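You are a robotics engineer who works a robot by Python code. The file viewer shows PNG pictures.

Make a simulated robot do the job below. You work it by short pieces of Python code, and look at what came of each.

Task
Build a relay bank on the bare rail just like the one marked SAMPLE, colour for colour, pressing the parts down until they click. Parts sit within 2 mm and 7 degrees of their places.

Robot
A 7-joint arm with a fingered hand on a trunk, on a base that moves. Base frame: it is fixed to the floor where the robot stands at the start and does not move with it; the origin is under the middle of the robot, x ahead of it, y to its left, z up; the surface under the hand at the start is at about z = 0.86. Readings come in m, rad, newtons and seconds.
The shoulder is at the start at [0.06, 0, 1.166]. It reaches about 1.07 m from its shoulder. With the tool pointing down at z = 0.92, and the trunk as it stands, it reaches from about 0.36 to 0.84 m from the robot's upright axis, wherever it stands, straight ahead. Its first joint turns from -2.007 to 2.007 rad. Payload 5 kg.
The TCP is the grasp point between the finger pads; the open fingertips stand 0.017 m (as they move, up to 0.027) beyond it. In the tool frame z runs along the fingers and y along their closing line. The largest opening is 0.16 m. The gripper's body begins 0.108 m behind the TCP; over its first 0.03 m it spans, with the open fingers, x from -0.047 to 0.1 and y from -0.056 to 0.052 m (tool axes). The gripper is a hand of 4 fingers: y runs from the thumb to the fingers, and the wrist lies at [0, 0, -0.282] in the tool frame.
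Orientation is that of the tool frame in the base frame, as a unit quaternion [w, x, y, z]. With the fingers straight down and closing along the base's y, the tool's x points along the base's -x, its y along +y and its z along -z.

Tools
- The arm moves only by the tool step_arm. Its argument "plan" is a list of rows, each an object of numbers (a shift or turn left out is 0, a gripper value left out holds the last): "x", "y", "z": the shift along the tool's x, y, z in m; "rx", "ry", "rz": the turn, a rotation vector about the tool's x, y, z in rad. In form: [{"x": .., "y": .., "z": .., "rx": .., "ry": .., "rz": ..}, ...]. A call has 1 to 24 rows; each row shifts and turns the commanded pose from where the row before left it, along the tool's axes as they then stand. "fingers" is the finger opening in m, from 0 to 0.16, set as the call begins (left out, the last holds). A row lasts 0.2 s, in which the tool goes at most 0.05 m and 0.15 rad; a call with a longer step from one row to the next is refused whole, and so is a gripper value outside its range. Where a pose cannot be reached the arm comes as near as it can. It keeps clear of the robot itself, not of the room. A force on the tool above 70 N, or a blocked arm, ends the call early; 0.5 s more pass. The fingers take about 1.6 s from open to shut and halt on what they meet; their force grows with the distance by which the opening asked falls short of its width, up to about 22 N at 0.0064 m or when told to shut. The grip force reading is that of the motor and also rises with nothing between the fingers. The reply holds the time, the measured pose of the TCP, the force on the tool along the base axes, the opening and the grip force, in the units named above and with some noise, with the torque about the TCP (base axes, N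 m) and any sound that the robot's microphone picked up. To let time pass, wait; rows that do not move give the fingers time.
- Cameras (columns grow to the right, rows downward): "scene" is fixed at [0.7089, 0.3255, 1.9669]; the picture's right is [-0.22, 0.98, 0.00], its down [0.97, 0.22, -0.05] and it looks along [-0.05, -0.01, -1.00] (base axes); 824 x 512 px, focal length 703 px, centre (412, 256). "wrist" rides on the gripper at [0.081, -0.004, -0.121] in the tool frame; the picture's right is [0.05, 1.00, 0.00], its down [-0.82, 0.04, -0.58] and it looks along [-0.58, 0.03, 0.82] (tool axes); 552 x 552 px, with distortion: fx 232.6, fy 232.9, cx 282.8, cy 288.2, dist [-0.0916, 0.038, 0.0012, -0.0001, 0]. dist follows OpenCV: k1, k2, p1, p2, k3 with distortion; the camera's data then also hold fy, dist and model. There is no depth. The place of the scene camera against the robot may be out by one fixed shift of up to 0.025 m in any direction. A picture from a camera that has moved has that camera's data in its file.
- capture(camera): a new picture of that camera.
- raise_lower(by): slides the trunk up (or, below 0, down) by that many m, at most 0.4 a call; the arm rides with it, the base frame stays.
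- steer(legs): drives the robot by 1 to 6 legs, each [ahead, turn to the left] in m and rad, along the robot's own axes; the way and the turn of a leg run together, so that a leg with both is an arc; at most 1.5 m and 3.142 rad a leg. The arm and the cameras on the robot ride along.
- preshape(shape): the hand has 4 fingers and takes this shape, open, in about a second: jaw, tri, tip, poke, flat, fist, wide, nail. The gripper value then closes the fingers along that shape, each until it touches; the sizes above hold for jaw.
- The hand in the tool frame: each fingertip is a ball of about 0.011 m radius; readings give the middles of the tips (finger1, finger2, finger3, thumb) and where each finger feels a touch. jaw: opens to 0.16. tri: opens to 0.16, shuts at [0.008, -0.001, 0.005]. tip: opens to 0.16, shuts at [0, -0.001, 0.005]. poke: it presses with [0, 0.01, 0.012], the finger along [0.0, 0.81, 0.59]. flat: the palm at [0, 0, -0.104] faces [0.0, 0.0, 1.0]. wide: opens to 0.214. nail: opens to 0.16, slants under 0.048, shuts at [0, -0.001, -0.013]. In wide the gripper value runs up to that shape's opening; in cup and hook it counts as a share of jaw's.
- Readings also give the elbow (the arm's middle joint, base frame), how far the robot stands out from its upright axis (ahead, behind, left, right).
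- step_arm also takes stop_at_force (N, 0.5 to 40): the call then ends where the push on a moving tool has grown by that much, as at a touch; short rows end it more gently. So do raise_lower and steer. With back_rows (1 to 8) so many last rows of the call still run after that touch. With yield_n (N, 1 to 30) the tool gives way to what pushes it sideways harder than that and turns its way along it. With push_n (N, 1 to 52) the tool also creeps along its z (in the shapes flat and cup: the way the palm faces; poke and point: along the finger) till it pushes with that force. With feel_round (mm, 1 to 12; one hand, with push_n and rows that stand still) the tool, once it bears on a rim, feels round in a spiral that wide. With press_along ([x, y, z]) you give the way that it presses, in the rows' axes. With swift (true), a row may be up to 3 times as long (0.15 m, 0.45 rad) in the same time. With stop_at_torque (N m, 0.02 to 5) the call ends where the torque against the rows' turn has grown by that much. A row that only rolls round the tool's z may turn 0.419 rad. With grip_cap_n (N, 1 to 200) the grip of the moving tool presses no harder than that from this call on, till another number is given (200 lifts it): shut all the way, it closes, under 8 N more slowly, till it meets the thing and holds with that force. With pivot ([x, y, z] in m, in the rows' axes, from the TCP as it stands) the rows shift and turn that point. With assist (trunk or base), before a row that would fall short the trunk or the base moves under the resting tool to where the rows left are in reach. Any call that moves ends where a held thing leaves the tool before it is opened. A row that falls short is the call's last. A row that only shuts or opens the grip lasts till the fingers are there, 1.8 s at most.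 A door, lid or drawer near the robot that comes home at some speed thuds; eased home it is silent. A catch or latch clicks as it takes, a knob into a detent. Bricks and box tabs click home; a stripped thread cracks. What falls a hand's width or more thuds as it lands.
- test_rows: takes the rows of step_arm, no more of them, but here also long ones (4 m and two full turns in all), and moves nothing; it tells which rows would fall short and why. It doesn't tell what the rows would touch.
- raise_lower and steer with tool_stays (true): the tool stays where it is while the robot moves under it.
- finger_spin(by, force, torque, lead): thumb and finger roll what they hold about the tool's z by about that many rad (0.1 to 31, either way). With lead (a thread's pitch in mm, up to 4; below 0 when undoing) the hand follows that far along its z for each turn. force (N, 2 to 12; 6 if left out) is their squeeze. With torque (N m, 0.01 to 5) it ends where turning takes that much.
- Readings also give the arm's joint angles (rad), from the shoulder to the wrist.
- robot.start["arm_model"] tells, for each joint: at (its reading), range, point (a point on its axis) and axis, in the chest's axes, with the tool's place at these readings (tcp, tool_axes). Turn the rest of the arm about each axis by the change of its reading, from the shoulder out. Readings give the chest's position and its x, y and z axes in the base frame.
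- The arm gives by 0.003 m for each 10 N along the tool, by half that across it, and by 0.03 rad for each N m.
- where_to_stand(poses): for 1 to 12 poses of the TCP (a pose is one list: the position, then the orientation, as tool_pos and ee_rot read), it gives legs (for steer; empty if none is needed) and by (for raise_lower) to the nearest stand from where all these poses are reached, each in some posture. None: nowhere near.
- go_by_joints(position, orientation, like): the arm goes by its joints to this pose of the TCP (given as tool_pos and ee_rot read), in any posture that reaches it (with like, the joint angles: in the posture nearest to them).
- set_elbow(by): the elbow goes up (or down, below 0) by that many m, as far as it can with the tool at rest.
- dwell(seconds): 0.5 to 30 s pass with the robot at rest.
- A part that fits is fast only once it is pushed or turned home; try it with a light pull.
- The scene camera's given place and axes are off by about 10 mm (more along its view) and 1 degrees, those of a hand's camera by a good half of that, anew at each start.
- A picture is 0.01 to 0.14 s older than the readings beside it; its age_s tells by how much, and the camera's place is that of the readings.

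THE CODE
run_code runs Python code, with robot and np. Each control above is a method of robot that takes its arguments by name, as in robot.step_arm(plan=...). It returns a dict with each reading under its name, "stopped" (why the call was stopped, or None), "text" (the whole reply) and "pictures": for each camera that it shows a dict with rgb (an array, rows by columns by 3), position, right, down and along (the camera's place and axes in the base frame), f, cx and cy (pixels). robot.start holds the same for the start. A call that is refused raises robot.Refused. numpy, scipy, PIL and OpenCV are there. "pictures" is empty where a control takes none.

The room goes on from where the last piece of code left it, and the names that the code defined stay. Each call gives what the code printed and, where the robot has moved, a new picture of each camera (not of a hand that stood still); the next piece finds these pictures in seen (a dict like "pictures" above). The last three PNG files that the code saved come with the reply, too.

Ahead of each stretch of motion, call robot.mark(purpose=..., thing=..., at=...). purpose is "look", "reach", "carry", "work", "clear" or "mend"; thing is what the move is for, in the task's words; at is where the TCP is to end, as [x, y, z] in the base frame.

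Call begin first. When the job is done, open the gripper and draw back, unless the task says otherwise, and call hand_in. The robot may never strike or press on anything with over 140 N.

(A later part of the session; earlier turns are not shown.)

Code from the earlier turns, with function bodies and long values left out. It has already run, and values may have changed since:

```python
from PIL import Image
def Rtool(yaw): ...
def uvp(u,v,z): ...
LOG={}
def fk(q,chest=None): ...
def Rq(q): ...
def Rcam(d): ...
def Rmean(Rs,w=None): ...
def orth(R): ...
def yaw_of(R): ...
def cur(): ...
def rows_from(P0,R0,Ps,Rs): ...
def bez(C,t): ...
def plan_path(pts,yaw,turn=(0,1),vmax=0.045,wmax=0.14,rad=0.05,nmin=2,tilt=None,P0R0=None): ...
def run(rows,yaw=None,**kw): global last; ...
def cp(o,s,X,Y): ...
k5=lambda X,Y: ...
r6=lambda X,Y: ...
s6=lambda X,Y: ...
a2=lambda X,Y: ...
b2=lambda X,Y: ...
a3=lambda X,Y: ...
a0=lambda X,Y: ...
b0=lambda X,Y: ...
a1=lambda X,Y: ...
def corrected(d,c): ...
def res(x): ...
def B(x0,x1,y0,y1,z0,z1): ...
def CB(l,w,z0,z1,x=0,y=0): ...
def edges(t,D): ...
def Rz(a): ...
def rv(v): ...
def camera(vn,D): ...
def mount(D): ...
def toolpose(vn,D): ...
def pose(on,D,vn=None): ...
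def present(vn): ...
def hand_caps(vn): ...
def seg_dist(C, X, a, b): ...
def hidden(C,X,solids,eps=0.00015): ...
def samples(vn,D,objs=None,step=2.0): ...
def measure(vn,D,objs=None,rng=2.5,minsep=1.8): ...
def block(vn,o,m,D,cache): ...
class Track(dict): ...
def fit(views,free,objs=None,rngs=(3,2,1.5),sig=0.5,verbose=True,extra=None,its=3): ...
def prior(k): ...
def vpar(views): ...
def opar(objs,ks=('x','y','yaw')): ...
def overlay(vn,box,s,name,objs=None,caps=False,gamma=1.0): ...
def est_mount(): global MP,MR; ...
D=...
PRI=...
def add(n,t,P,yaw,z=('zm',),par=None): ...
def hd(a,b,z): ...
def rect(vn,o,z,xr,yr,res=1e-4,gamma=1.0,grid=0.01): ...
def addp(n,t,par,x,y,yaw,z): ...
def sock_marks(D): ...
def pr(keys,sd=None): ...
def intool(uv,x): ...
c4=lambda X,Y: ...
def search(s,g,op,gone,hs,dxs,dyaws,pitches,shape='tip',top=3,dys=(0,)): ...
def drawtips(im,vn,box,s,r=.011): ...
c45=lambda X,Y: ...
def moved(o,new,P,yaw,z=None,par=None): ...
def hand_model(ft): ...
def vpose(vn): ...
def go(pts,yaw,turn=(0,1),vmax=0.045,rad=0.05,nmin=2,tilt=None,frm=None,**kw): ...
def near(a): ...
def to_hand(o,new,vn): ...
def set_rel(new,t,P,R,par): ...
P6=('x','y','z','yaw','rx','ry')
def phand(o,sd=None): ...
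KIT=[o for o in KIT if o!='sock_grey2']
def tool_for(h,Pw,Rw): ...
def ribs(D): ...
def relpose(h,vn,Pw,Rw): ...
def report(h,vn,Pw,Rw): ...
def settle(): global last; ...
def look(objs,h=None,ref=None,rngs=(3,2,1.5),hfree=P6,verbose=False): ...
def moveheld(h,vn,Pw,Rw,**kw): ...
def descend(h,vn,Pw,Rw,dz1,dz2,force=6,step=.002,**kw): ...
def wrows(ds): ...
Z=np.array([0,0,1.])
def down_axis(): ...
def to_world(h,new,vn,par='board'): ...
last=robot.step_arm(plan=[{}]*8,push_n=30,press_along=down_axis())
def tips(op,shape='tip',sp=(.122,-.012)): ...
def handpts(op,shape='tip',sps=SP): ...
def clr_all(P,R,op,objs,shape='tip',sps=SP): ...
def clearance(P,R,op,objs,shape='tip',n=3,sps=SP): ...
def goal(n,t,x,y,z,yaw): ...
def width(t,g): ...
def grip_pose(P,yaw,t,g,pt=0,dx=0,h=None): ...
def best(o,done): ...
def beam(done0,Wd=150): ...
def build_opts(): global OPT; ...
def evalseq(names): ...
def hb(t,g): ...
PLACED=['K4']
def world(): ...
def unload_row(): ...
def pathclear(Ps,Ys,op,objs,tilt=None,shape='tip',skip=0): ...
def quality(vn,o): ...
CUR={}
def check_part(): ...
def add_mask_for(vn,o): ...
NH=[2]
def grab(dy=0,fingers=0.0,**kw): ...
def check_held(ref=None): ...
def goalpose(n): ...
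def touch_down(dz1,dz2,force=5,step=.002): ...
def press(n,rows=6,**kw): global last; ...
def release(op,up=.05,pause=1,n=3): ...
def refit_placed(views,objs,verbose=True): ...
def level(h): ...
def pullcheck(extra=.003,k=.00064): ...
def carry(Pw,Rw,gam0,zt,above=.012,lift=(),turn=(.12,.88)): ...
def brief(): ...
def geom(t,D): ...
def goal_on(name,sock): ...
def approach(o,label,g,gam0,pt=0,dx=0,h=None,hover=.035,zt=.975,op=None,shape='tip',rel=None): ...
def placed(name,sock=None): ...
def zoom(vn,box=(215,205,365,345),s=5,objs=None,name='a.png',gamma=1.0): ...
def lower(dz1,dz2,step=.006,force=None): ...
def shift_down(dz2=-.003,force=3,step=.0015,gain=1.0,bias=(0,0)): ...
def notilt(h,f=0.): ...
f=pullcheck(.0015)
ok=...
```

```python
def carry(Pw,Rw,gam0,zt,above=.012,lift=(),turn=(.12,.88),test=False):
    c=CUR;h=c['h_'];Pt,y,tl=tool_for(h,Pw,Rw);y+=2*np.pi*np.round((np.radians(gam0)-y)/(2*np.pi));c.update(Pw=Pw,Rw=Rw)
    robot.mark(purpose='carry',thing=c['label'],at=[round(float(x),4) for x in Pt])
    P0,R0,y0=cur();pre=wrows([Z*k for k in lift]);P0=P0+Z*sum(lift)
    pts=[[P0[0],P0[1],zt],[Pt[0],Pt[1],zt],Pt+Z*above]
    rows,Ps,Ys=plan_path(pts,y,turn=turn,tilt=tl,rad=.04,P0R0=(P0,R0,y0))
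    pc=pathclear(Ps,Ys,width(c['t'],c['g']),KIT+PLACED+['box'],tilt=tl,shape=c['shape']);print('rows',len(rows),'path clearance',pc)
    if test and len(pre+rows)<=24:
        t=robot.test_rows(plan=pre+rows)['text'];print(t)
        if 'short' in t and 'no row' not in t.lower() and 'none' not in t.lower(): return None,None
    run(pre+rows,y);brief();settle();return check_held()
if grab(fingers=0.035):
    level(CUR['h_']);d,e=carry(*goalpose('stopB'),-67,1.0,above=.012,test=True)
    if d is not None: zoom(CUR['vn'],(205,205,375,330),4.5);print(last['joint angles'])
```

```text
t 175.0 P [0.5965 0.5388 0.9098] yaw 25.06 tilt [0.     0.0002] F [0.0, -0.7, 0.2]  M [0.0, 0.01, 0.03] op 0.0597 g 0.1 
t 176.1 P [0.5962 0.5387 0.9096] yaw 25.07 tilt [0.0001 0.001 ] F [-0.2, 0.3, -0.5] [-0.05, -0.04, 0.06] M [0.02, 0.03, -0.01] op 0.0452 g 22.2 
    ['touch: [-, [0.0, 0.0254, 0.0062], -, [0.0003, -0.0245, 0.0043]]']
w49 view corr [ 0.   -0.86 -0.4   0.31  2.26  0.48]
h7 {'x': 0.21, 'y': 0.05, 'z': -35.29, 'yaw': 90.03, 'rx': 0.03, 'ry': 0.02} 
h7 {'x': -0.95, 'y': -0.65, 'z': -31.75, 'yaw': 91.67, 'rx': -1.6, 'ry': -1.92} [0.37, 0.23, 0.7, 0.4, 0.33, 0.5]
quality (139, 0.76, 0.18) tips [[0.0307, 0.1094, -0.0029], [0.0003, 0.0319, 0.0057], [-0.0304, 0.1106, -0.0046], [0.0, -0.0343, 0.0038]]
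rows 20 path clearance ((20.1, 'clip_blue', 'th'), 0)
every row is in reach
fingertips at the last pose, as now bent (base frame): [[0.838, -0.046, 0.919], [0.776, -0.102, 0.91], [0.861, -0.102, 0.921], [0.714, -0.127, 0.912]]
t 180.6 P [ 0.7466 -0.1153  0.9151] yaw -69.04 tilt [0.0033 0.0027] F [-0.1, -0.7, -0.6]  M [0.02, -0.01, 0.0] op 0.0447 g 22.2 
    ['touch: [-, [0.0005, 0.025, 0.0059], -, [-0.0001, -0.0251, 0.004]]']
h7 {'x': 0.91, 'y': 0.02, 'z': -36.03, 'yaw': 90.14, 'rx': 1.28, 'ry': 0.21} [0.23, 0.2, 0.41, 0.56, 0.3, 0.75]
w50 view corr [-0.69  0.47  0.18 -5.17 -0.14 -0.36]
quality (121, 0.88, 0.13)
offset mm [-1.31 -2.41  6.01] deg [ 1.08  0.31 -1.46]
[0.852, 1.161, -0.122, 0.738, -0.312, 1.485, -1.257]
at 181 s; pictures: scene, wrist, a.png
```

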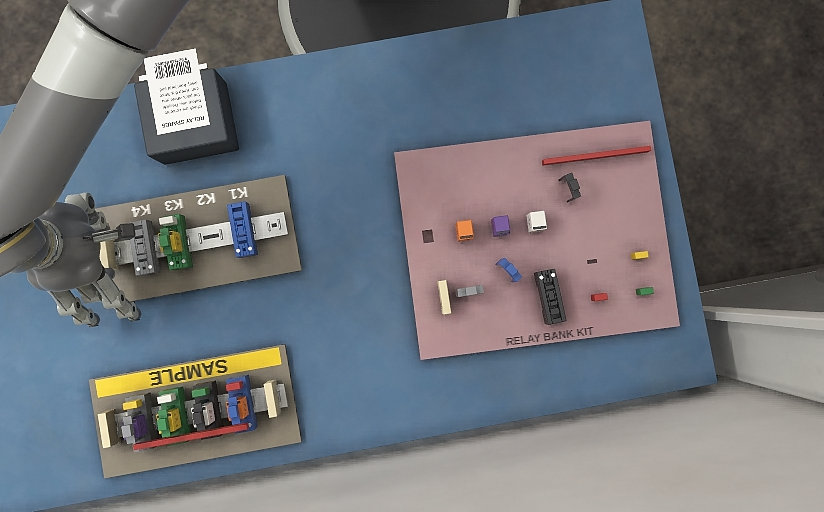

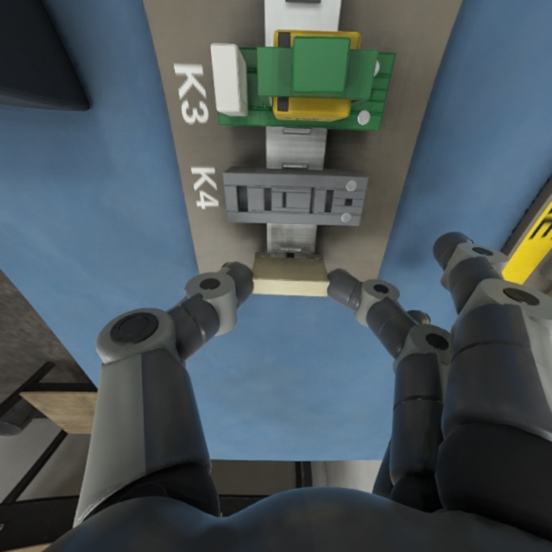

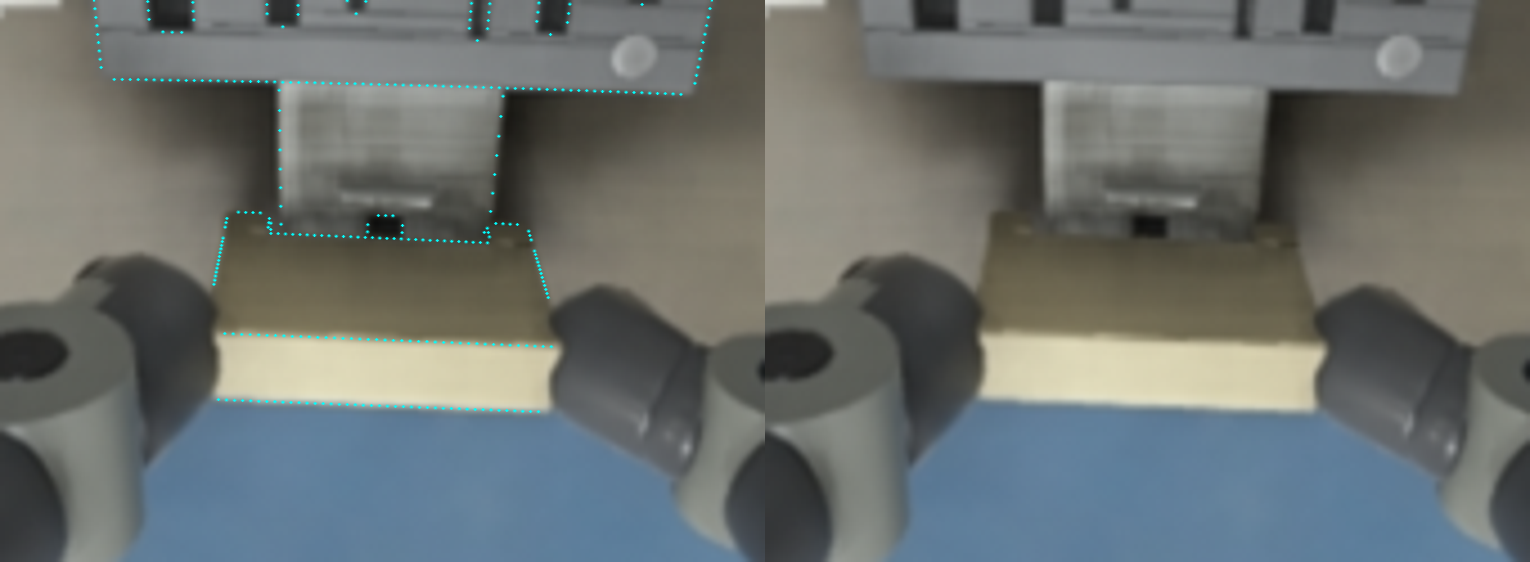

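```python
def hand_prior(o,h,vn,lift=.0011,sz=.0004):
    to_hand(o,h,vn);D[h+'.z']+=lift;D[h+'.y']+=.0003
    PRI.update({h+'.z':(D[h+'.z'],sz),h+'.x':(D[h+'.x'],.0008),h+'.yaw':(D[h+'.yaw'],.02),h+'.rx':(D[h+'.rx'],.02),h+'.ry':(D[h+'.ry'],.02)})
hand_prior('stopB','h7','w49',.0009)
sd=fit(['w48','w30','w24','w5','w41'],['eL','eW','eH','enw','enh','bev_stop']+opar(['stopA','stopB']),objs=['stopA','stopB'],rngs=(1.5,1.2));pr(['eL','eW','eH','enw','enh','bev_stop'],sd)
REF=['board','K1','K3','K4']
sd=fit(['w50'],vpar(['w50']),objs=REF,rngs=(2,1.5,1.2));pr(sd,sd)
for vn in('w49','w50'):
    sd=fit([vn],opar(['h7'],P6),objs=['h7'],rngs=(2,1.5,1.2),verbose=False);phand('h7',sd);print(quality(vn,'h7'))
report('h7','w50',CUR['Pw'],CUR['Rw'])
sd=fit(['w50','w43'],opar(['R3','C3','T3'],P6),objs=['R3','C3','T3'],rngs=(2,1.5,1.2));[phand(o,sd) for o in['R3','C3','T3']]
a=overlay('w50',(240,235,345,305),8,None);b=overlay('w50',(195,20,405,160),4,None);Image.fromarray(np.hstack([a,b])).save('a.png')
```

```text
w48 202 med 0.24; w30 206 med 0.22; w24 257 med 0.18; w5 90 med 0.19; w41 168 med 0.21; 
{'eL': (49.89, 0.13), 'eW': (11.84, 0.12), 'eH': (36.01, 0.08), 'enw': (35.74, 0.39), 'enh': (6.93, 0.14), 'bev_stop': (0.42, 0.25)}
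w50 576 med 0.19; 
{'w50.a': (-0.73, 0.12), 'w50.b': (0.86, 0.12), 'w50.c': (0.79, 0.09), 'w50.d': (-1.5, 0.95), 'w50.e': (0.3, 0.69), 'w50.f': (-0.45, 0.56)}
h7 {'x': 0.21, 'y': -0.34, 'z': -34.18, 'yaw': 90.92, 'rx': -0.66, 'ry': -0.75} [0.21, 0.18, 0.33, 0.4, 0.3, 0.5]
(134, 0.74, 0.25)
h7 {'x': 0.44, 'y': -0.07, 'z': -34.98, 'yaw': 89.98, 'rx': 0.88, 'ry': 0.41} [0.19, 0.16, 0.3, 0.44, 0.28, 0.59]
(127, 0.83, 0.19)
offset mm [-1.35 -2.04  6.49] deg [ 0.9  0.5 -1.6]
w50 404 med 0.16; w43 162 med 0.18; 
R3 {'x': 2.39, 'y': -25.56, 'z': 28.35, 'yaw': 180.16, 'rx': 0.54, 'ry': -0.34} [0.09, 0.04, 0.15, 0.14, 0.12, 0.2]
C3 {'x': 2.93, 'y': -25.4, 'z': 22.01, 'yaw': 0.32, 'rx': -0.58, 'ry': -0.35} [0.14, 0.12, 0.1, 0.12, 0.16, 0.19]
T3 {'x': -29.39, 'y': -25.46, 'z': 28.43, 'yaw': 89.16, 'rx': -0.84, 'ry': 1.48} [0.07, 0.08, 0.32, 0.38, 0.29, 0.34]
at 181 s; pictures: a.png
```

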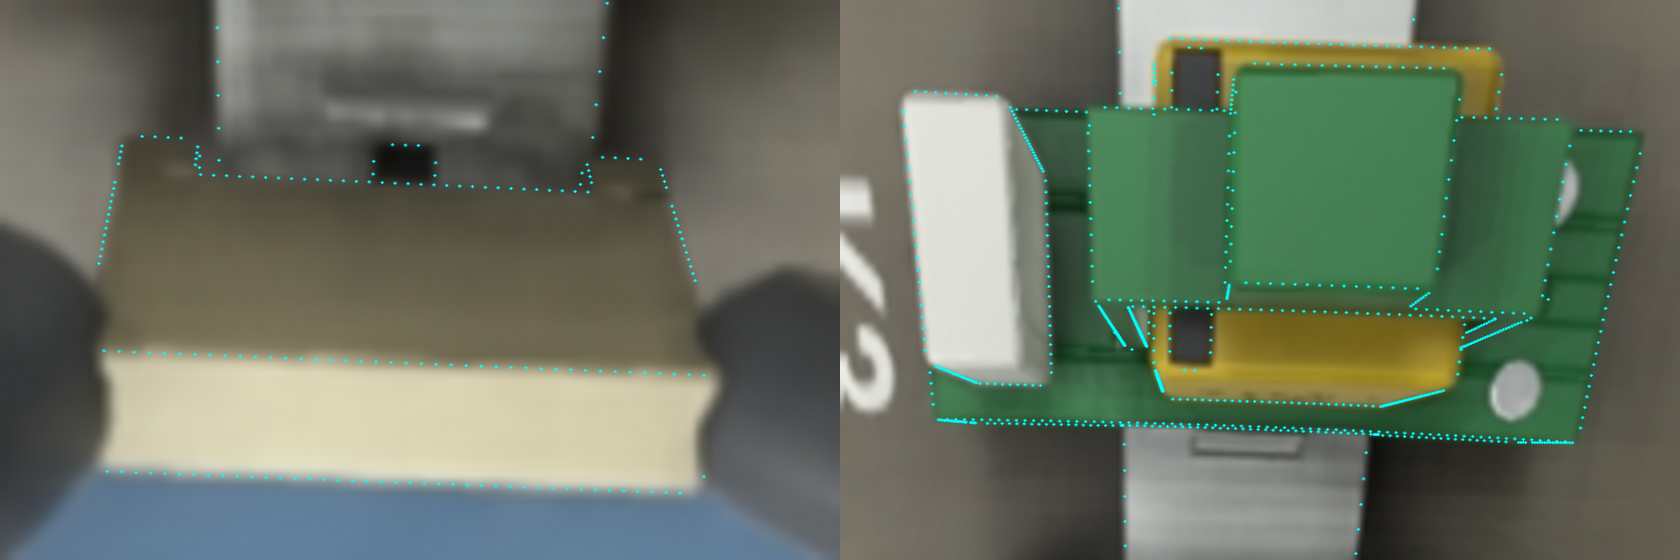

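```python
def check_held(ref=None):
    c=CUR;vn=look(PLACED+['board'],c['h_'],ref=REF);c['vn']=vn;print('quality',quality(vn,c['h_']));return report(c['h_'],vn,c['Pw'],c['Rw'])
def goal_on(name,sock):
    Ps,Rs=pose(sock,D);Rs=Rz(D['board.yaw']+D[sock+'.yaw']);t=name.split('_')[0];top=pose('board',D)[0][2]+.0016+D['sH']
    x,dz,yaw={'rel':(D['xR'],0,np.pi),'clip':(D['xR'],-.006,0),'tag':(D['xT'],0,np.pi/2)}[t]
    P=Ps+Rs@[x,0,0];P[2]=top+dz;return P,Rs@Rz(yaw)
def grab(dy=0,fingers=0.0,lift=.0011,**kw):
    c=CUR;o=c['o'];Pg,Rg=grip_pose(pose(o,D)[0],D[o+'.yaw'],c['t'],c['g'],c['pt'],c['dx'],c['h']);gam=near(D[o+'.yaw']+np.radians(c['g']))
    Pg=Pg+Rtool(gam)[:,1]*(dy+.0005);P0=vpose(c['vn'])[0]
    go([[Pg[0],Pg[1],Pg[2]+(P0[2]-Pg[2])*.6],Pg],gam,frm=c['vn'],vmax=.011,rad=.006,tilt=[0,np.radians(c['pt']),0],stop_at_force=4)
    if last['stopped']: return False
    run([{}],fingers=fingers,**kw);brief()
    KIT.remove(o);vn=look(KIT+['mat']);h='h%d'%NH[0];NH[0]+=1;hand_prior(o,h,vn,lift);LOG[vn]['objs'].append(h);c['h_']=h;c['vn']=vn;phand(h)
    sd=fit([vn],opar([h],P6),objs=[h],rngs=(2.5,1.5,1.2),verbose=False);phand(h,sd);print('quality',quality(vn,h))
    return last['opening']>.002 and 'touch' in last['text']
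notilt('h7',.3)
moveheld('h7','w50',CUR['Pw']+Z*.008,CUR['Rw'],vmax=.003,stop_at_force=3);settle();d,e=check_held()
if np.abs(d[:2]).max()<.0015: d,e=shift_down(force=4)
zoom(CUR['vn'],(240,225,345,305),7)
```

```text
t 182.1 P [ 0.7472 -0.1124  0.9155] yaw -67.55 tilt [-0.0074  0.0001] F [0.4, -0.1, 0.0]  M [0.0, 0.02, 0.03] op 0.0447 g 22.5 
    ['touch: [-, [-0.0004, 0.0255, 0.006], -, [-0.0005, -0.0251, 0.004]]']
h7 {'x': 0.51, 'y': -0.05, 'z': -35.07, 'yaw': 89.99, 'rx': 0.9, 'ry': 0.35} [0.19, 0.15, 0.29, 0.42, 0.28, 0.57]
w51 view corr [-1.15  0.13  1.4  -1.38  1.06 -0.78]
quality (127, 0.84, 0.22)
offset mm [0.14 0.21 8.05] deg [ 0.88 -0.02 -0.2 ]
t 184.9 P [ 0.747 -0.113  0.908] yaw -67.56 tilt [-0.0072  0.0002] F [-2.1, 0.5, -1.0]  M [0.04, 0.02, 0.04] op 0.0447 g 22.2 STOP stopped in row 9: the force on the tool changed by as much as was aske
    ['touch: [-, [0.0004, 0.0255, 0.006], -, [0.0, -0.0253, 0.0043]]', 'heard: snap']
h7 {'x': 0.47, 'y': -0.06, 'z': -34.98, 'yaw': 89.94, 'rx': 0.7, 'ry': 0.55} [0.19, 0.17, 0.3, 0.45, 0.27, 0.61]
w52 view corr [-1.35  0.66  1.55 -0.77  0.81 -0.61]
quality (123, 0.87, 0.2)
offset mm [ 0.05  0.34 -0.13] deg [ 0.65  0.17 -0.26]
at 185 s; pictures: scene, wrist, a.png
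```

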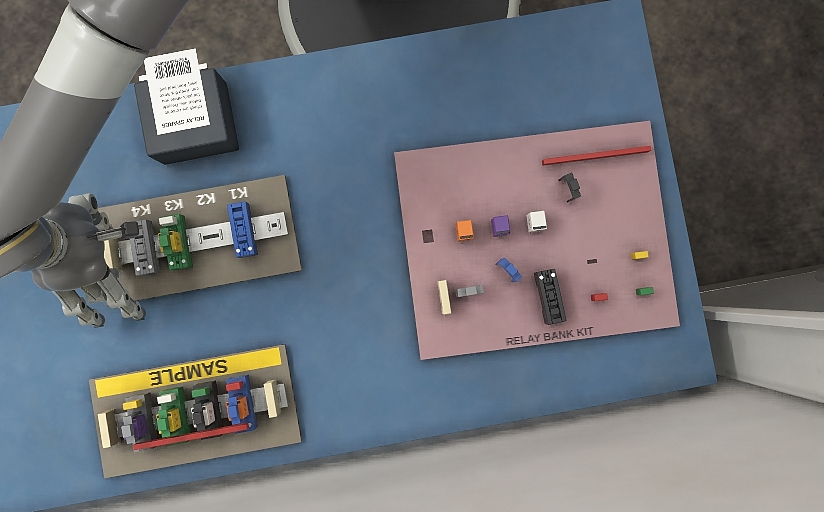

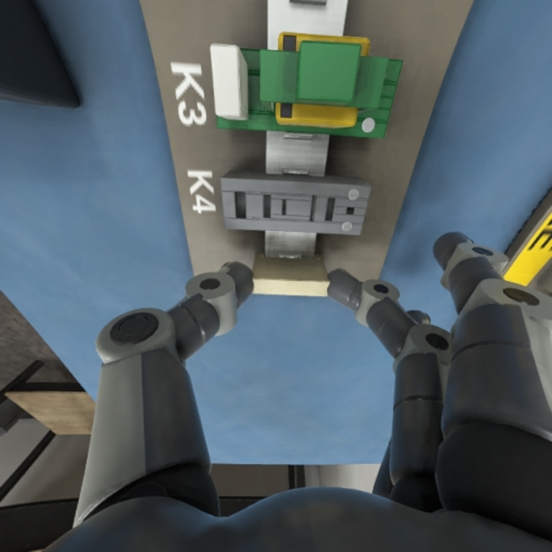

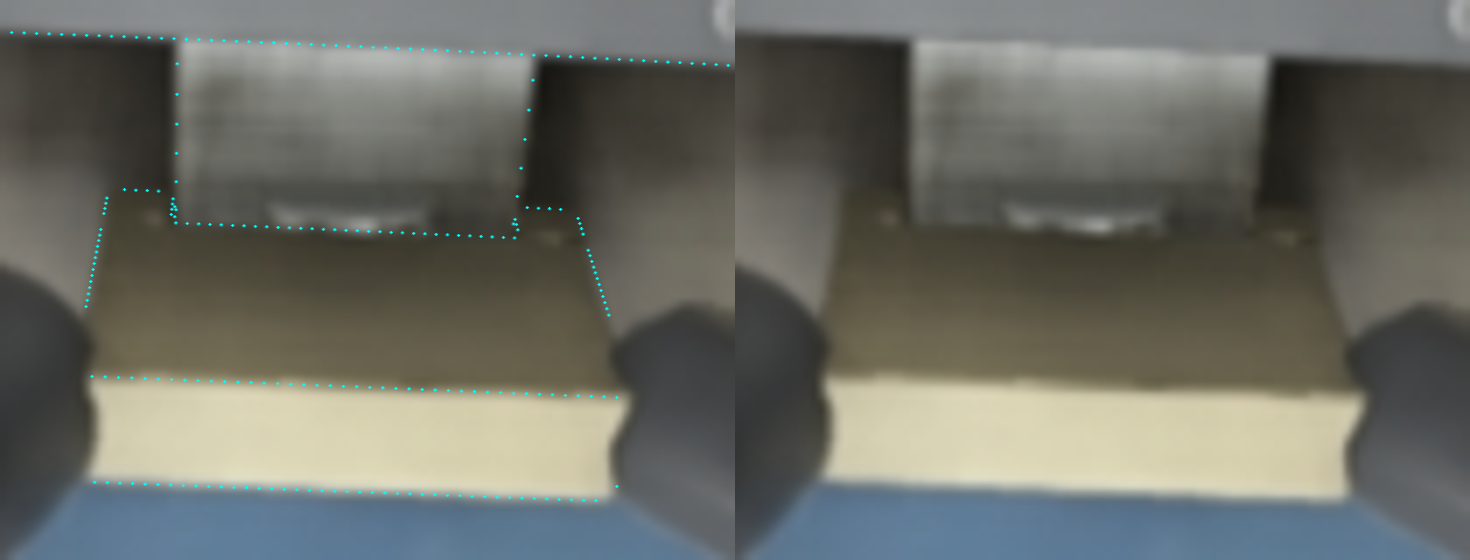

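```python
press(8,4);placed('E4')
f=pullcheck(.002)
if f<-1.5:
    ok=approach('rel_orange','orange relay',90,-250,zt=.995,rel=.060)
    print(ok)
    if ok and grab(fingers=0.012,lift=.0018):
        level(CUR['h_']);carry(*goal_on('rel','K1'),-67,1.0,above=.011,lift=(.004,.008))
        zoom(CUR['vn'],(235,215,345,320),6)
```

```text
t 185.9 P [ 0.7468 -0.1117  0.9075] yaw -67.55 tilt [-0.0095 -0.0021] F [-2.5, 0.7, 8.9] [-2.12, 0.78, 6.3] M [-0.01, -0.01, -0.01] op 0.0448 g 21.8 
    ['touch: [-, [0.0004, 0.0252, 0.0062], -, [-0.0009, -0.0247, 0.0035]]']
E4 {'x': 0.05, 'y': -122.2, 'z': 1.5, 'yaw': -0.26, 'rx': 0.0, 'ry': 0.0} 
t 186.8 P [ 0.7462 -0.1121  0.9087] yaw -67.55 tilt [-0.0073  0.0004] F [-1.5, 0.2, -4.0] [-0.63, 0.24, -3.44] M [0.05, -0.07, 0.0] op 0.0447 g 22.2 
    ['touch: [-, [0.0003, 0.0256, 0.0059], -, [-0.0001, -0.0249, 0.0039]]']
t 189.1 P [ 0.7463 -0.1117  0.9423] yaw -67.57 tilt [-0.0091 -0.0006] F [-0.7, -0.2, -0.6]  M [-0.01, 0.02, -0.01] op 0.0598 g 0.0 
rows 27 path clearance ((20.9, 'rel_orange', 'f2'), 26) grip clearance [(21.4, 'clip_grey', 'th'), (28.6, 'clip_blue', 'th')]
t 195.4 P [0.5956 0.3961 0.9385] yaw -250.32 tilt [-0.0065  0.0009] F [-0.2, 1.3, -0.4]  M [0.01, -0.01, -0.04] op 0.0368 g 0.0 
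w53 view corr [-0.02 -0.35  1.05 -0.33  0.67 -0.71]
rel_orange moved [-0.03  0.    0.  ] 0.72 quality (107, 0.9, 0.13) tips [[0.0301, 0.1221, -0.0113], [-0.0013, 0.0282, 0.0063], [-0.0301, 0.1248, -0.0142], [0.0002, -0.0315, 0.0042]]
True
t 197.8 P [0.5992 0.3953 0.9076] yaw -250.67 tilt [-0.0038  0.0033] F [0.1, 0.4, -0.1]  M [0.01, 0.01, 0.04] op 0.0368 g 0.0 
t 198.9 P [0.5991 0.3956 0.9076] yaw -250.62 tilt [-0.0021  0.0036] F [0.5, -1.0, 0.5] [0.03, -0.12, 0.04] M [0.02, -0.01, -0.04] op 0.026 g 22.0 
    ['touch: [-, [0.0, 0.014, 0.0054], -, [0.0001, -0.0145, 0.0032]]']
w54 view corr [-0.05  0.27 -0.01  0.21  0.29 -0.05]
h8 {'x': -0.12, 'y': -0.36, 'z': -30.72, 'yaw': -89.66, 'rx': 0.27, 'ry': -0.16} 
h8 {'x': -0.23, 'y': -0.08, 'z': -31.03, 'yaw': -89.68, 'rx': 0.25, 'ry': -0.49} [0.17, 0.15, 0.28, 0.42, 0.44, 0.28]
quality (121, 0.93, 0.16)
rows 27 path clearance ((25.3, 'K1', 'f2'), 26)
t 205.6 P [0.671  0.0708 0.9399] yaw -67.97 tilt [-0.0061  0.0054] F [0.1, 0.0, -0.6]  M [-0.02, 0.02, 0.05] op 0.026 g 21.7 
    ['touch: [-, [0.0002, 0.014, 0.0052], -, [-0.0003, -0.0141, 0.0019]]']
h8 {'x': -0.44, 'y': -0.57, 'z': -30.9, 'yaw': -89.83, 'rx': -0.39, 'ry': -1.48} [0.18, 0.16, 0.3, 0.44, 0.42, 0.32]
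w55 view corr [-0.75  0.6   0.78  0.56  0.35  0.41]
quality (128, 0.77, 0.25)
offset mm [ 1.21 -1.38  9.2 ] deg [-0.68 -1.06  0.12]
at 206 s; pictures: scene, wrist, a.png
```

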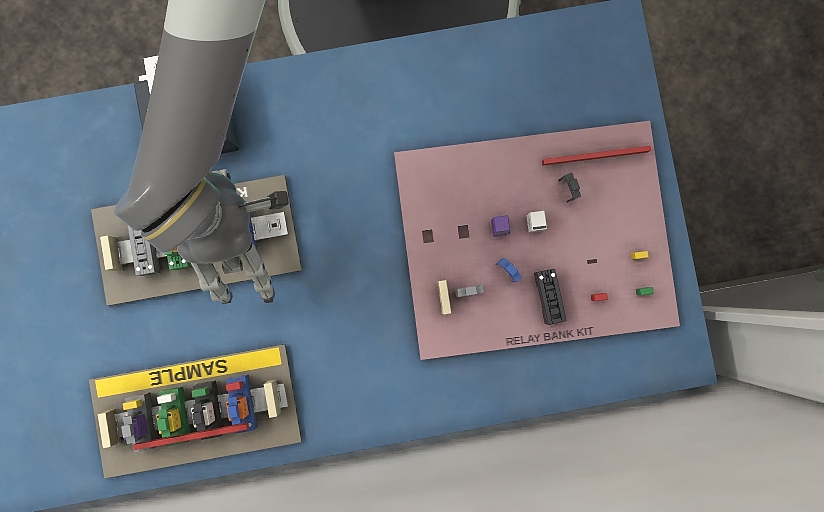

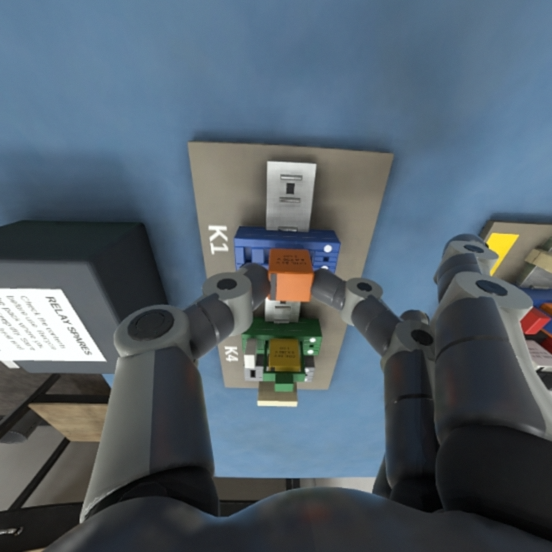

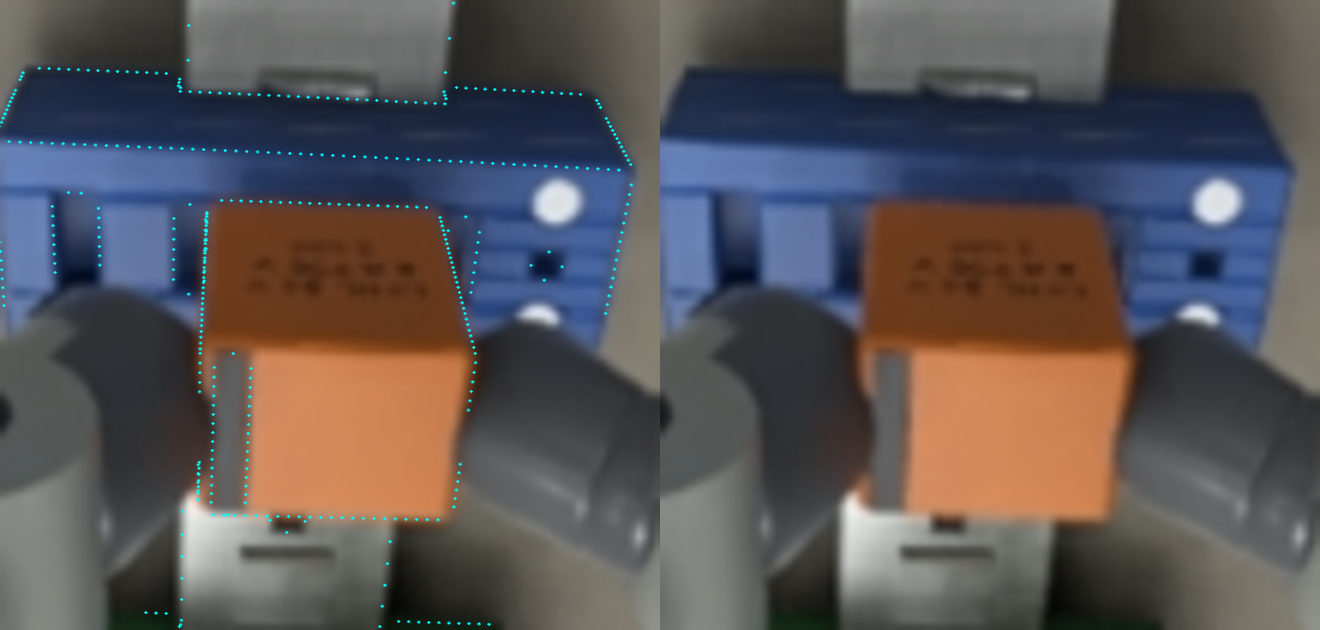

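```python
def shift_down(dz2=-.003,force=3,step=.0015,gain=1.0,bias=(0,0)):
    c=CUR;d,e=relpose(c['h_'],c['vn'],c['Pw'],c['Rw']);d=d-np.r_[bias,0]
    robot.mark(purpose='work',thing=c['label'],at=[round(float(x),4) for x in cur()[0]-c['Rw']@d])
    side=-c['Rw']@[d[0],d[1],0]*gain;n=int(np.ceil((d[2]-dz2)/step));rows=wrows([side-Z*.0003,-Z*.0007]+[-Z*step]*n)
    if abs(e[2])>.008:
        R=cur()[1];t=R.T@(-Z*e[2]);rows[0].update(rx=float(t[0]),ry=float(t[1]),rz=float(t[2]))
    run(rows,stop_at_force=force);c['snap']='snap' in last['text'];brief();return check_held()
def insert(n,rows=6,tol=.0006,force=3):
    d,e=shift_down(force=force)
    if CUR['snap']: press(8,4);return True
    if np.abs(d[:2]).max()>tol: print('off centre');return False
    ok=press(n,rows);h=CUR['h_'];PRI[h+'.z']=(PRI[h+'.z'][0]+.0007,.001);check_held();return ok
ok=insert(16);print(ok)
```

```text
t 207.7 P [0.6738 0.069  0.9369] yaw -67.46 tilt [-0.0076  0.0048] F [-0.6, -0.4, -0.1]  M [-0.01, 0.01, -0.02] op 0.0262 g 21.8 STOP stopped in row 6: the force on the tool changed by as much as was aske
    ['touch: [-, [0.0005, 0.0136, 0.0045], -, [-0.0001, -0.0142, 0.0036]]']
h8 {'x': -0.33, 'y': -0.21, 'z': -31.13, 'yaw': -89.89, 'rx': -0.66, 'ry': -1.05} [0.19, 0.17, 0.31, 0.42, 0.43, 0.32]
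w56 view corr [-1.78  1.01  2.08 -0.84 -0.42  0.43]
quality (124, 0.86, 0.26)
offset mm [-0.22  0.69  6.57] deg [-0.99 -0.69  0.04]
off centre
False
at 208 s; pictures: scene, wrist
```

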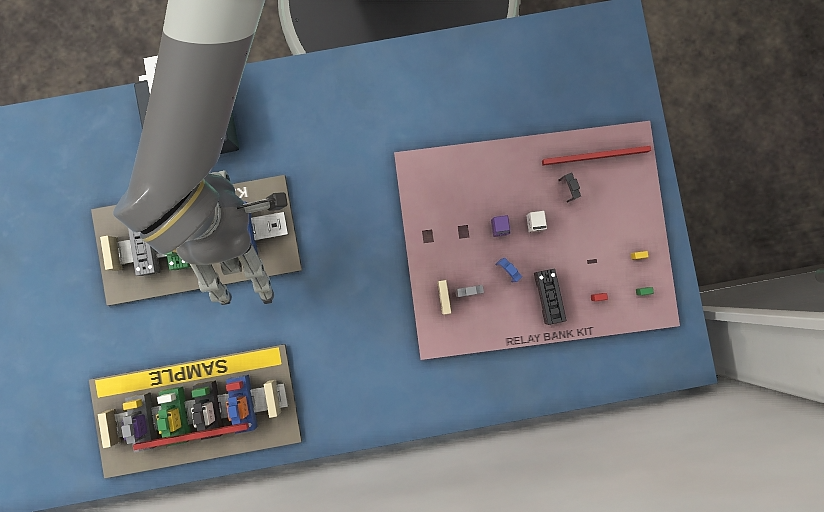

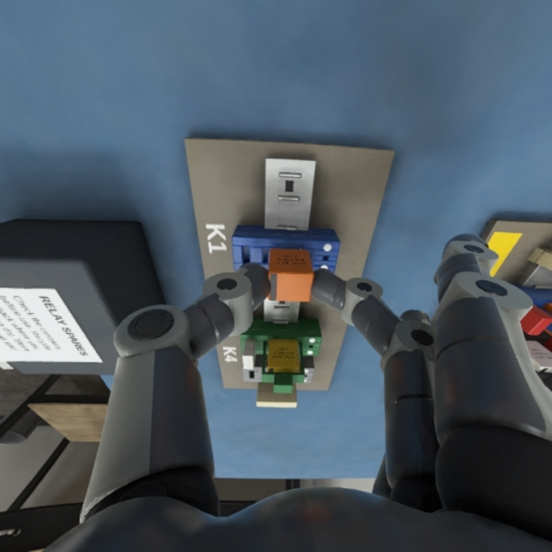

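```python
def retry(gain=1.0,force=3,bias=(0,0)):
    c=CUR;d,e=relpose(c['h_'],c['vn'],c['Pw'],c['Rw']);d=d-np.r_[bias,0];side=-c['Rw']@[d[0],d[1],0]*gain
    run(wrows([side*.5+Z*.001,side*.5,-Z*.0007]+[-Z*.0015]*8),stop_at_force=force);c['snap']='snap' in last['text'];brief();return check_held()
d,e=retry(.9)
if d[2]<.006:
    ok=press(16,6);PRI['h8.z']=(PRI['h8.z'][0]+.0007,.001);check_held();print(ok)
```

```text
t 209.5 P [0.6726 0.0694 0.936 ] yaw -67.39 tilt [-0.0081  0.0054] F [-1.3, -0.8, -0.9]  M [0.03, 0.03, 0.0] op 0.0262 g 22.1 STOP stopped in row 7: the force on the tool changed by as much as was aske
    ['touch: [-, [-0.0003, 0.0136, 0.0055], -, [0.0004, -0.0139, 0.0026]]']
h8 {'x': -0.24, 'y': -0.17, 'z': -31.14, 'yaw': -89.42, 'rx': -0.38, 'ry': -1.14} [0.18, 0.17, 0.32, 0.44, 0.43, 0.32]
w57 view corr [-0.22  0.4   1.08  0.65  0.06  0.99]
quality (123, 0.84, 0.24)
offset mm [-0.26 -0.11  5.15] deg [-0.63 -0.74  0.55]
t 210.8 P [0.6729 0.069  0.9304] yaw -67.37 tilt [-0.0106  0.0021] F [-3.2, 0.8, 14.4] [-1.52, -0.08, 9.72] M [0.01, -0.01, -0.03] op 0.0267 g 22.8 
    ['touch: [-, [0.0, 0.0135, 0.0045], -, [-0.0004, -0.014, 0.0022]]', 'heard: snap']
h8 {'x': 0.3, 'y': 0.03, 'z': -30.65, 'yaw': -89.46, 'rx': 0.27, 'ry': -0.98} [0.39, 0.18, 0.41, 0.48, 0.85, 0.32]
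w58 view corr [-0.54  1.05  0.74  0.37  0.27 -0.23]
quality (99, 0.83, 0.15)
offset mm [-0.33  0.97 -0.58] deg [ 0.17 -0.42  0.49]
True
at 211 s; pictures: scene, wrist
```

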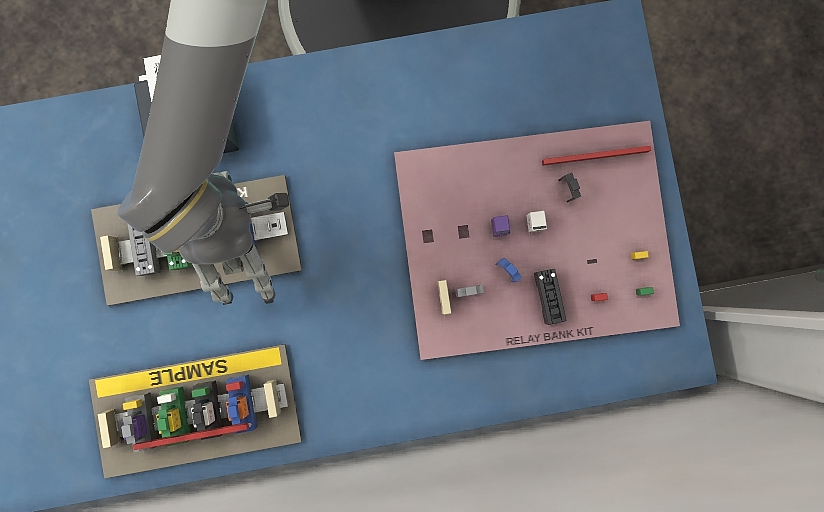

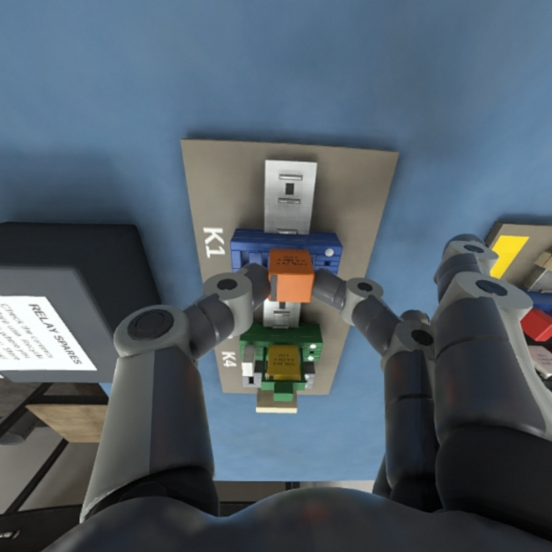

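```python
placed('R1')
f=pullcheck(.002)
if f<-1.5:
    ok=approach('clip_blue','blue clip',90,-215,zt=.995,rel=.040)
    print(ok)
    if ok and grab(fingers=0.022,lift=.0012):
        level(CUR['h_']);Pw,Rw=goal_on('clip','K1');d,e=carry(Pw,Rw,-247,1.015,above=.046)
        zoom(CUR['vn'],(225,205,355,320),5.5)
```

```text
R1 {'x': 1.96, 'y': 74.64, 'z': 27.96, 'yaw': -179.52, 'rx': 0.0, 'ry': 0.0} 
t 211.7 P [0.6728 0.0695 0.9313] yaw -67.42 tilt [-0.0068  0.0044] F [0.7, -0.6, -7.6] [0.11, -1.1, -6.73] M [-0.04, -0.01, -0.01] op 0.0258 g 22.0 
    ['touch: [-, [0.0002, 0.0144, 0.0051], -, [-0.0008, -0.0136, 0.0029]]']
t 214.9 P [0.6726 0.0706 0.9643] yaw -67.43 tilt [-0.0064  0.0051] F [0.8, -0.4, -0.6]  M [0.03, -0.02, -0.02] op 0.041 g 0.0 
rows 22 path clearance ((22.7, 'clip_blue', 'f2'), 21) grip clearance [(10.4, 'rel_purple', 'f3'), (14.2, 'sock_black', 'th')]
t 219.7 P [0.6441 0.4719 0.9532] yaw -215.32 tilt [-0.0027 -0.003 ] F [-0.2, 0.3, 0.4]  M [-0.01, 0.02, -0.01] op 0.0495 g 0.1 
w59 view corr [-0.56  0.32  0.3   1.48  1.33 -0.3 ]
clip_blue moved [ 0.1  -0.02  0.  ] -0.12 quality (186, 0.73, 0.16) tips [[0.0299, 0.1246, -0.0145], [-0.0002, 0.0337, 0.0058], [-0.0309, 0.1239, -0.015], [0.0, -0.037, 0.0036]]
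True
t 222.2 P [0.6443 0.4727 0.9203] yaw -215.20 tilt [0.0048 0.0029] F [-0.4, 0.0, 0.8]  M [0.0, 0.03, 0.03] op 0.0495 g 0.1 
t 223.5 P [0.6444 0.4729 0.9201] yaw -215.22 tilt [0.0053 0.0024] F [0.7, 0.3, -0.6] [0.15, -0.13, 0.17] M [-0.01, 0.04, -0.04] op 0.0358 g 22.4 
    ['touch: [-, [0.0, 0.0185, 0.0051], -, [-0.0003, -0.02, 0.0029]]']
w60 view corr [-1.04  0.07  0.46  0.92  1.97  0.48]
h9 {'x': 0.12, 'y': -0.14, 'z': -43.42, 'yaw': -90.05, 'rx': 0.17, 'ry': 0.22} 
h9 {'x': 0.35, 'y': -0.75, 'z': -43.4, 'yaw': -89.91, 'rx': 0.31, 'ry': -0.26} [0.22, 0.08, 0.27, 0.29, 0.36, 0.15]
quality (360, 0.71, 0.17)
rows 14 path clearance ((18.4, 'rel_purple', 'f3'), 0)
t 226.8 P [0.6689 0.0688 0.9835] yaw -247.28 tilt [-0.0003  0.0034] F [-0.5, 0.7, -0.6]  M [-0.02, -0.04, 0.02] op 0.0359 g 21.5 
    ['touch: [-, [-0.0005, 0.0174, 0.0049], -, [-0.0004, -0.0197, 0.0035]]']
h9 {'x': 0.09, 'y': -0.86, 'z': -43.1, 'yaw': -89.96, 'rx': 0.23, 'ry': -0.16} [0.23, 0.07, 0.27, 0.3, 0.38, 0.15]
w61 view corr [-0.27 -0.5  -0.42  0.59 -0.42  0.03]
quality (359, 0.67, 0.16)
offset mm [-2.06  0.27 47.47] deg [-0.1  -0.16  0.08]
at 227 s; pictures: scene, wrist, a.png
```

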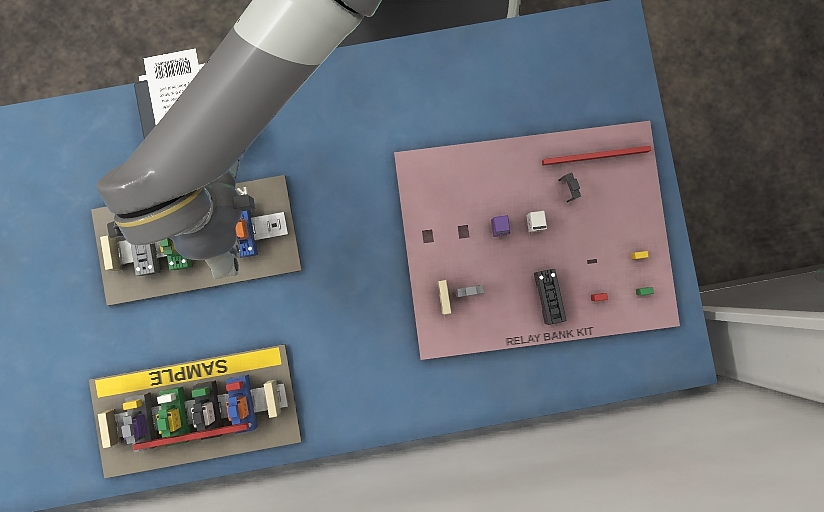

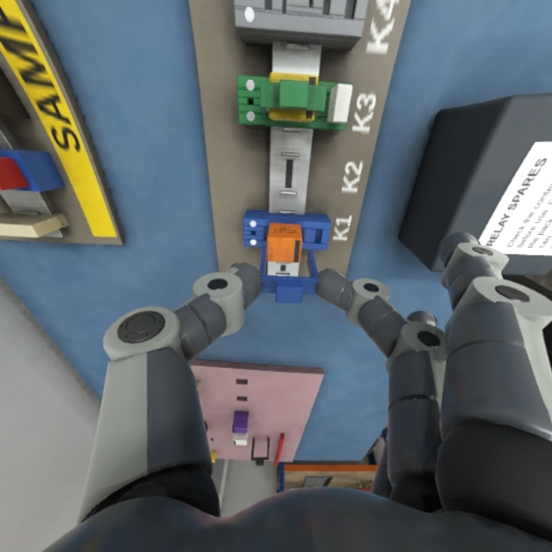

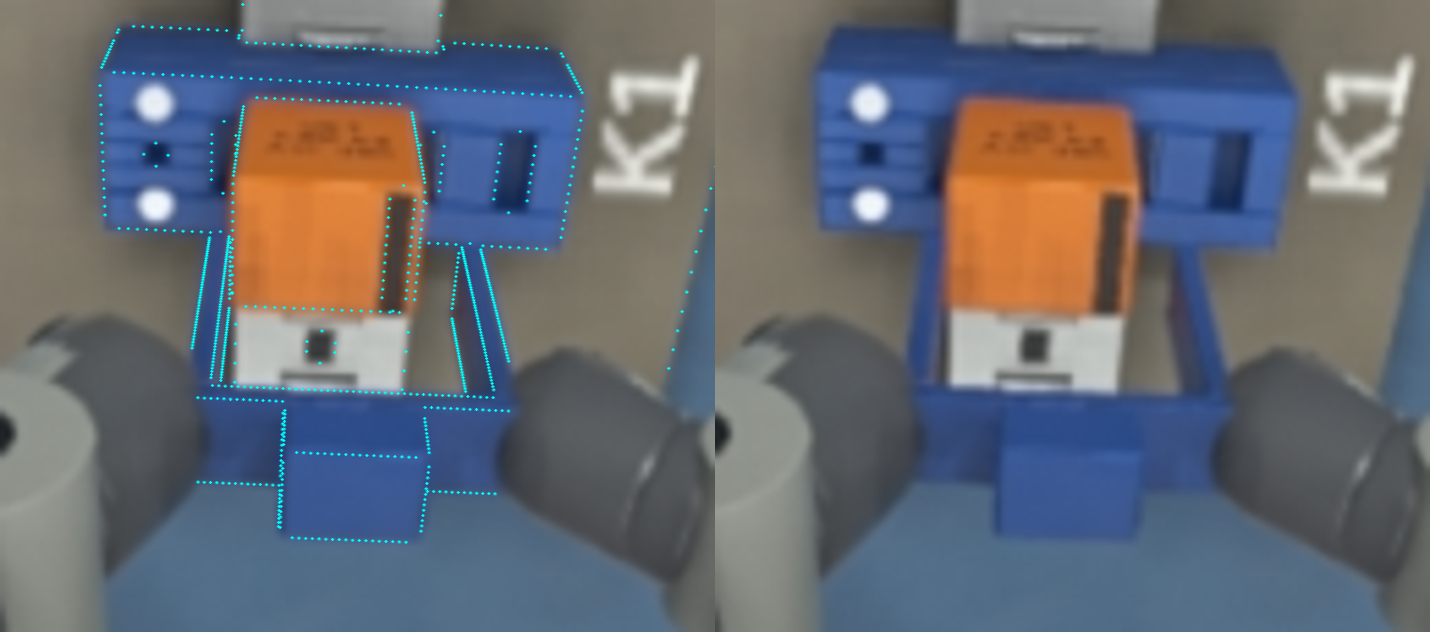

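```python
def freeze(h):
    for k,s in dict(x=.0002,z=.0003,rx=.005,ry=.005,yaw=.006).items(): PRI[h+'.'+k]=(D[h+'.'+k],s)
freeze('h9')
d,e=lower(.043,.0105,force=3)
if not last['stopped'] and np.abs(d[:2]).max()<.0015:
    d,e=shift_down();print(CUR['snap'])
zoom(CUR['vn'],(235,215,345,320),6)
```

```text
t 229.5 P [0.6715 0.0691 0.9477] yaw -247.28 tilt [0.0007 0.0055] F [-0.4, 0.2, -1.0]  M [-0.02, 0.0, 0.03] op 0.0359 g 22.2 
    ['touch: [-, [0.0001, 0.0186, 0.0043], -, [-0.0002, -0.0206, 0.0025]]']
h9 {'x': 0.19, 'y': -0.95, 'z': -43.17, 'yaw': -89.97, 'rx': 0.44, 'ry': -0.33} [0.15, 0.09, 0.22, 0.25, 0.21, 0.16]
w62 view corr [ 0.01 -0.55  0.28  0.92 -0.25 -0.66]
quality (334, 0.57, 0.28)
offset mm [ 0.49  0.04 10.79] deg [ 0.18 -0.39  0.06]
t 232.6 P [0.6712 0.0697 0.9372] yaw -247.34 tilt [-0.0001  0.0045] F [0.2, 0.2, 0.5]  M [-0.02, 0.03, 0.01] op 0.0348 g 21.9 STOP stopped in row 11: the force on the tool changed by as much as was ask
    ['touch: [-, [0.0, 0.0179, 0.0048], -, [0.0, -0.0199, 0.0023]]', 'heard: snap']
h9 {'x': 0.11, 'y': -0.96, 'z': -43.14, 'yaw': -89.93, 'rx': 0.38, 'ry': -0.47} [0.15, 0.1, 0.23, 0.26, 0.22, 0.18]
w63 view corr [ 0.42 -0.13  0.02 -0.86 -0.58 -0.39]
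quality (299, 0.5, 0.34)
offset mm [ 0.21 -0.17  0.51] deg [ 0.   -0.43  0.12]
True
at 233 s; pictures: scene, wrist, a.png
```

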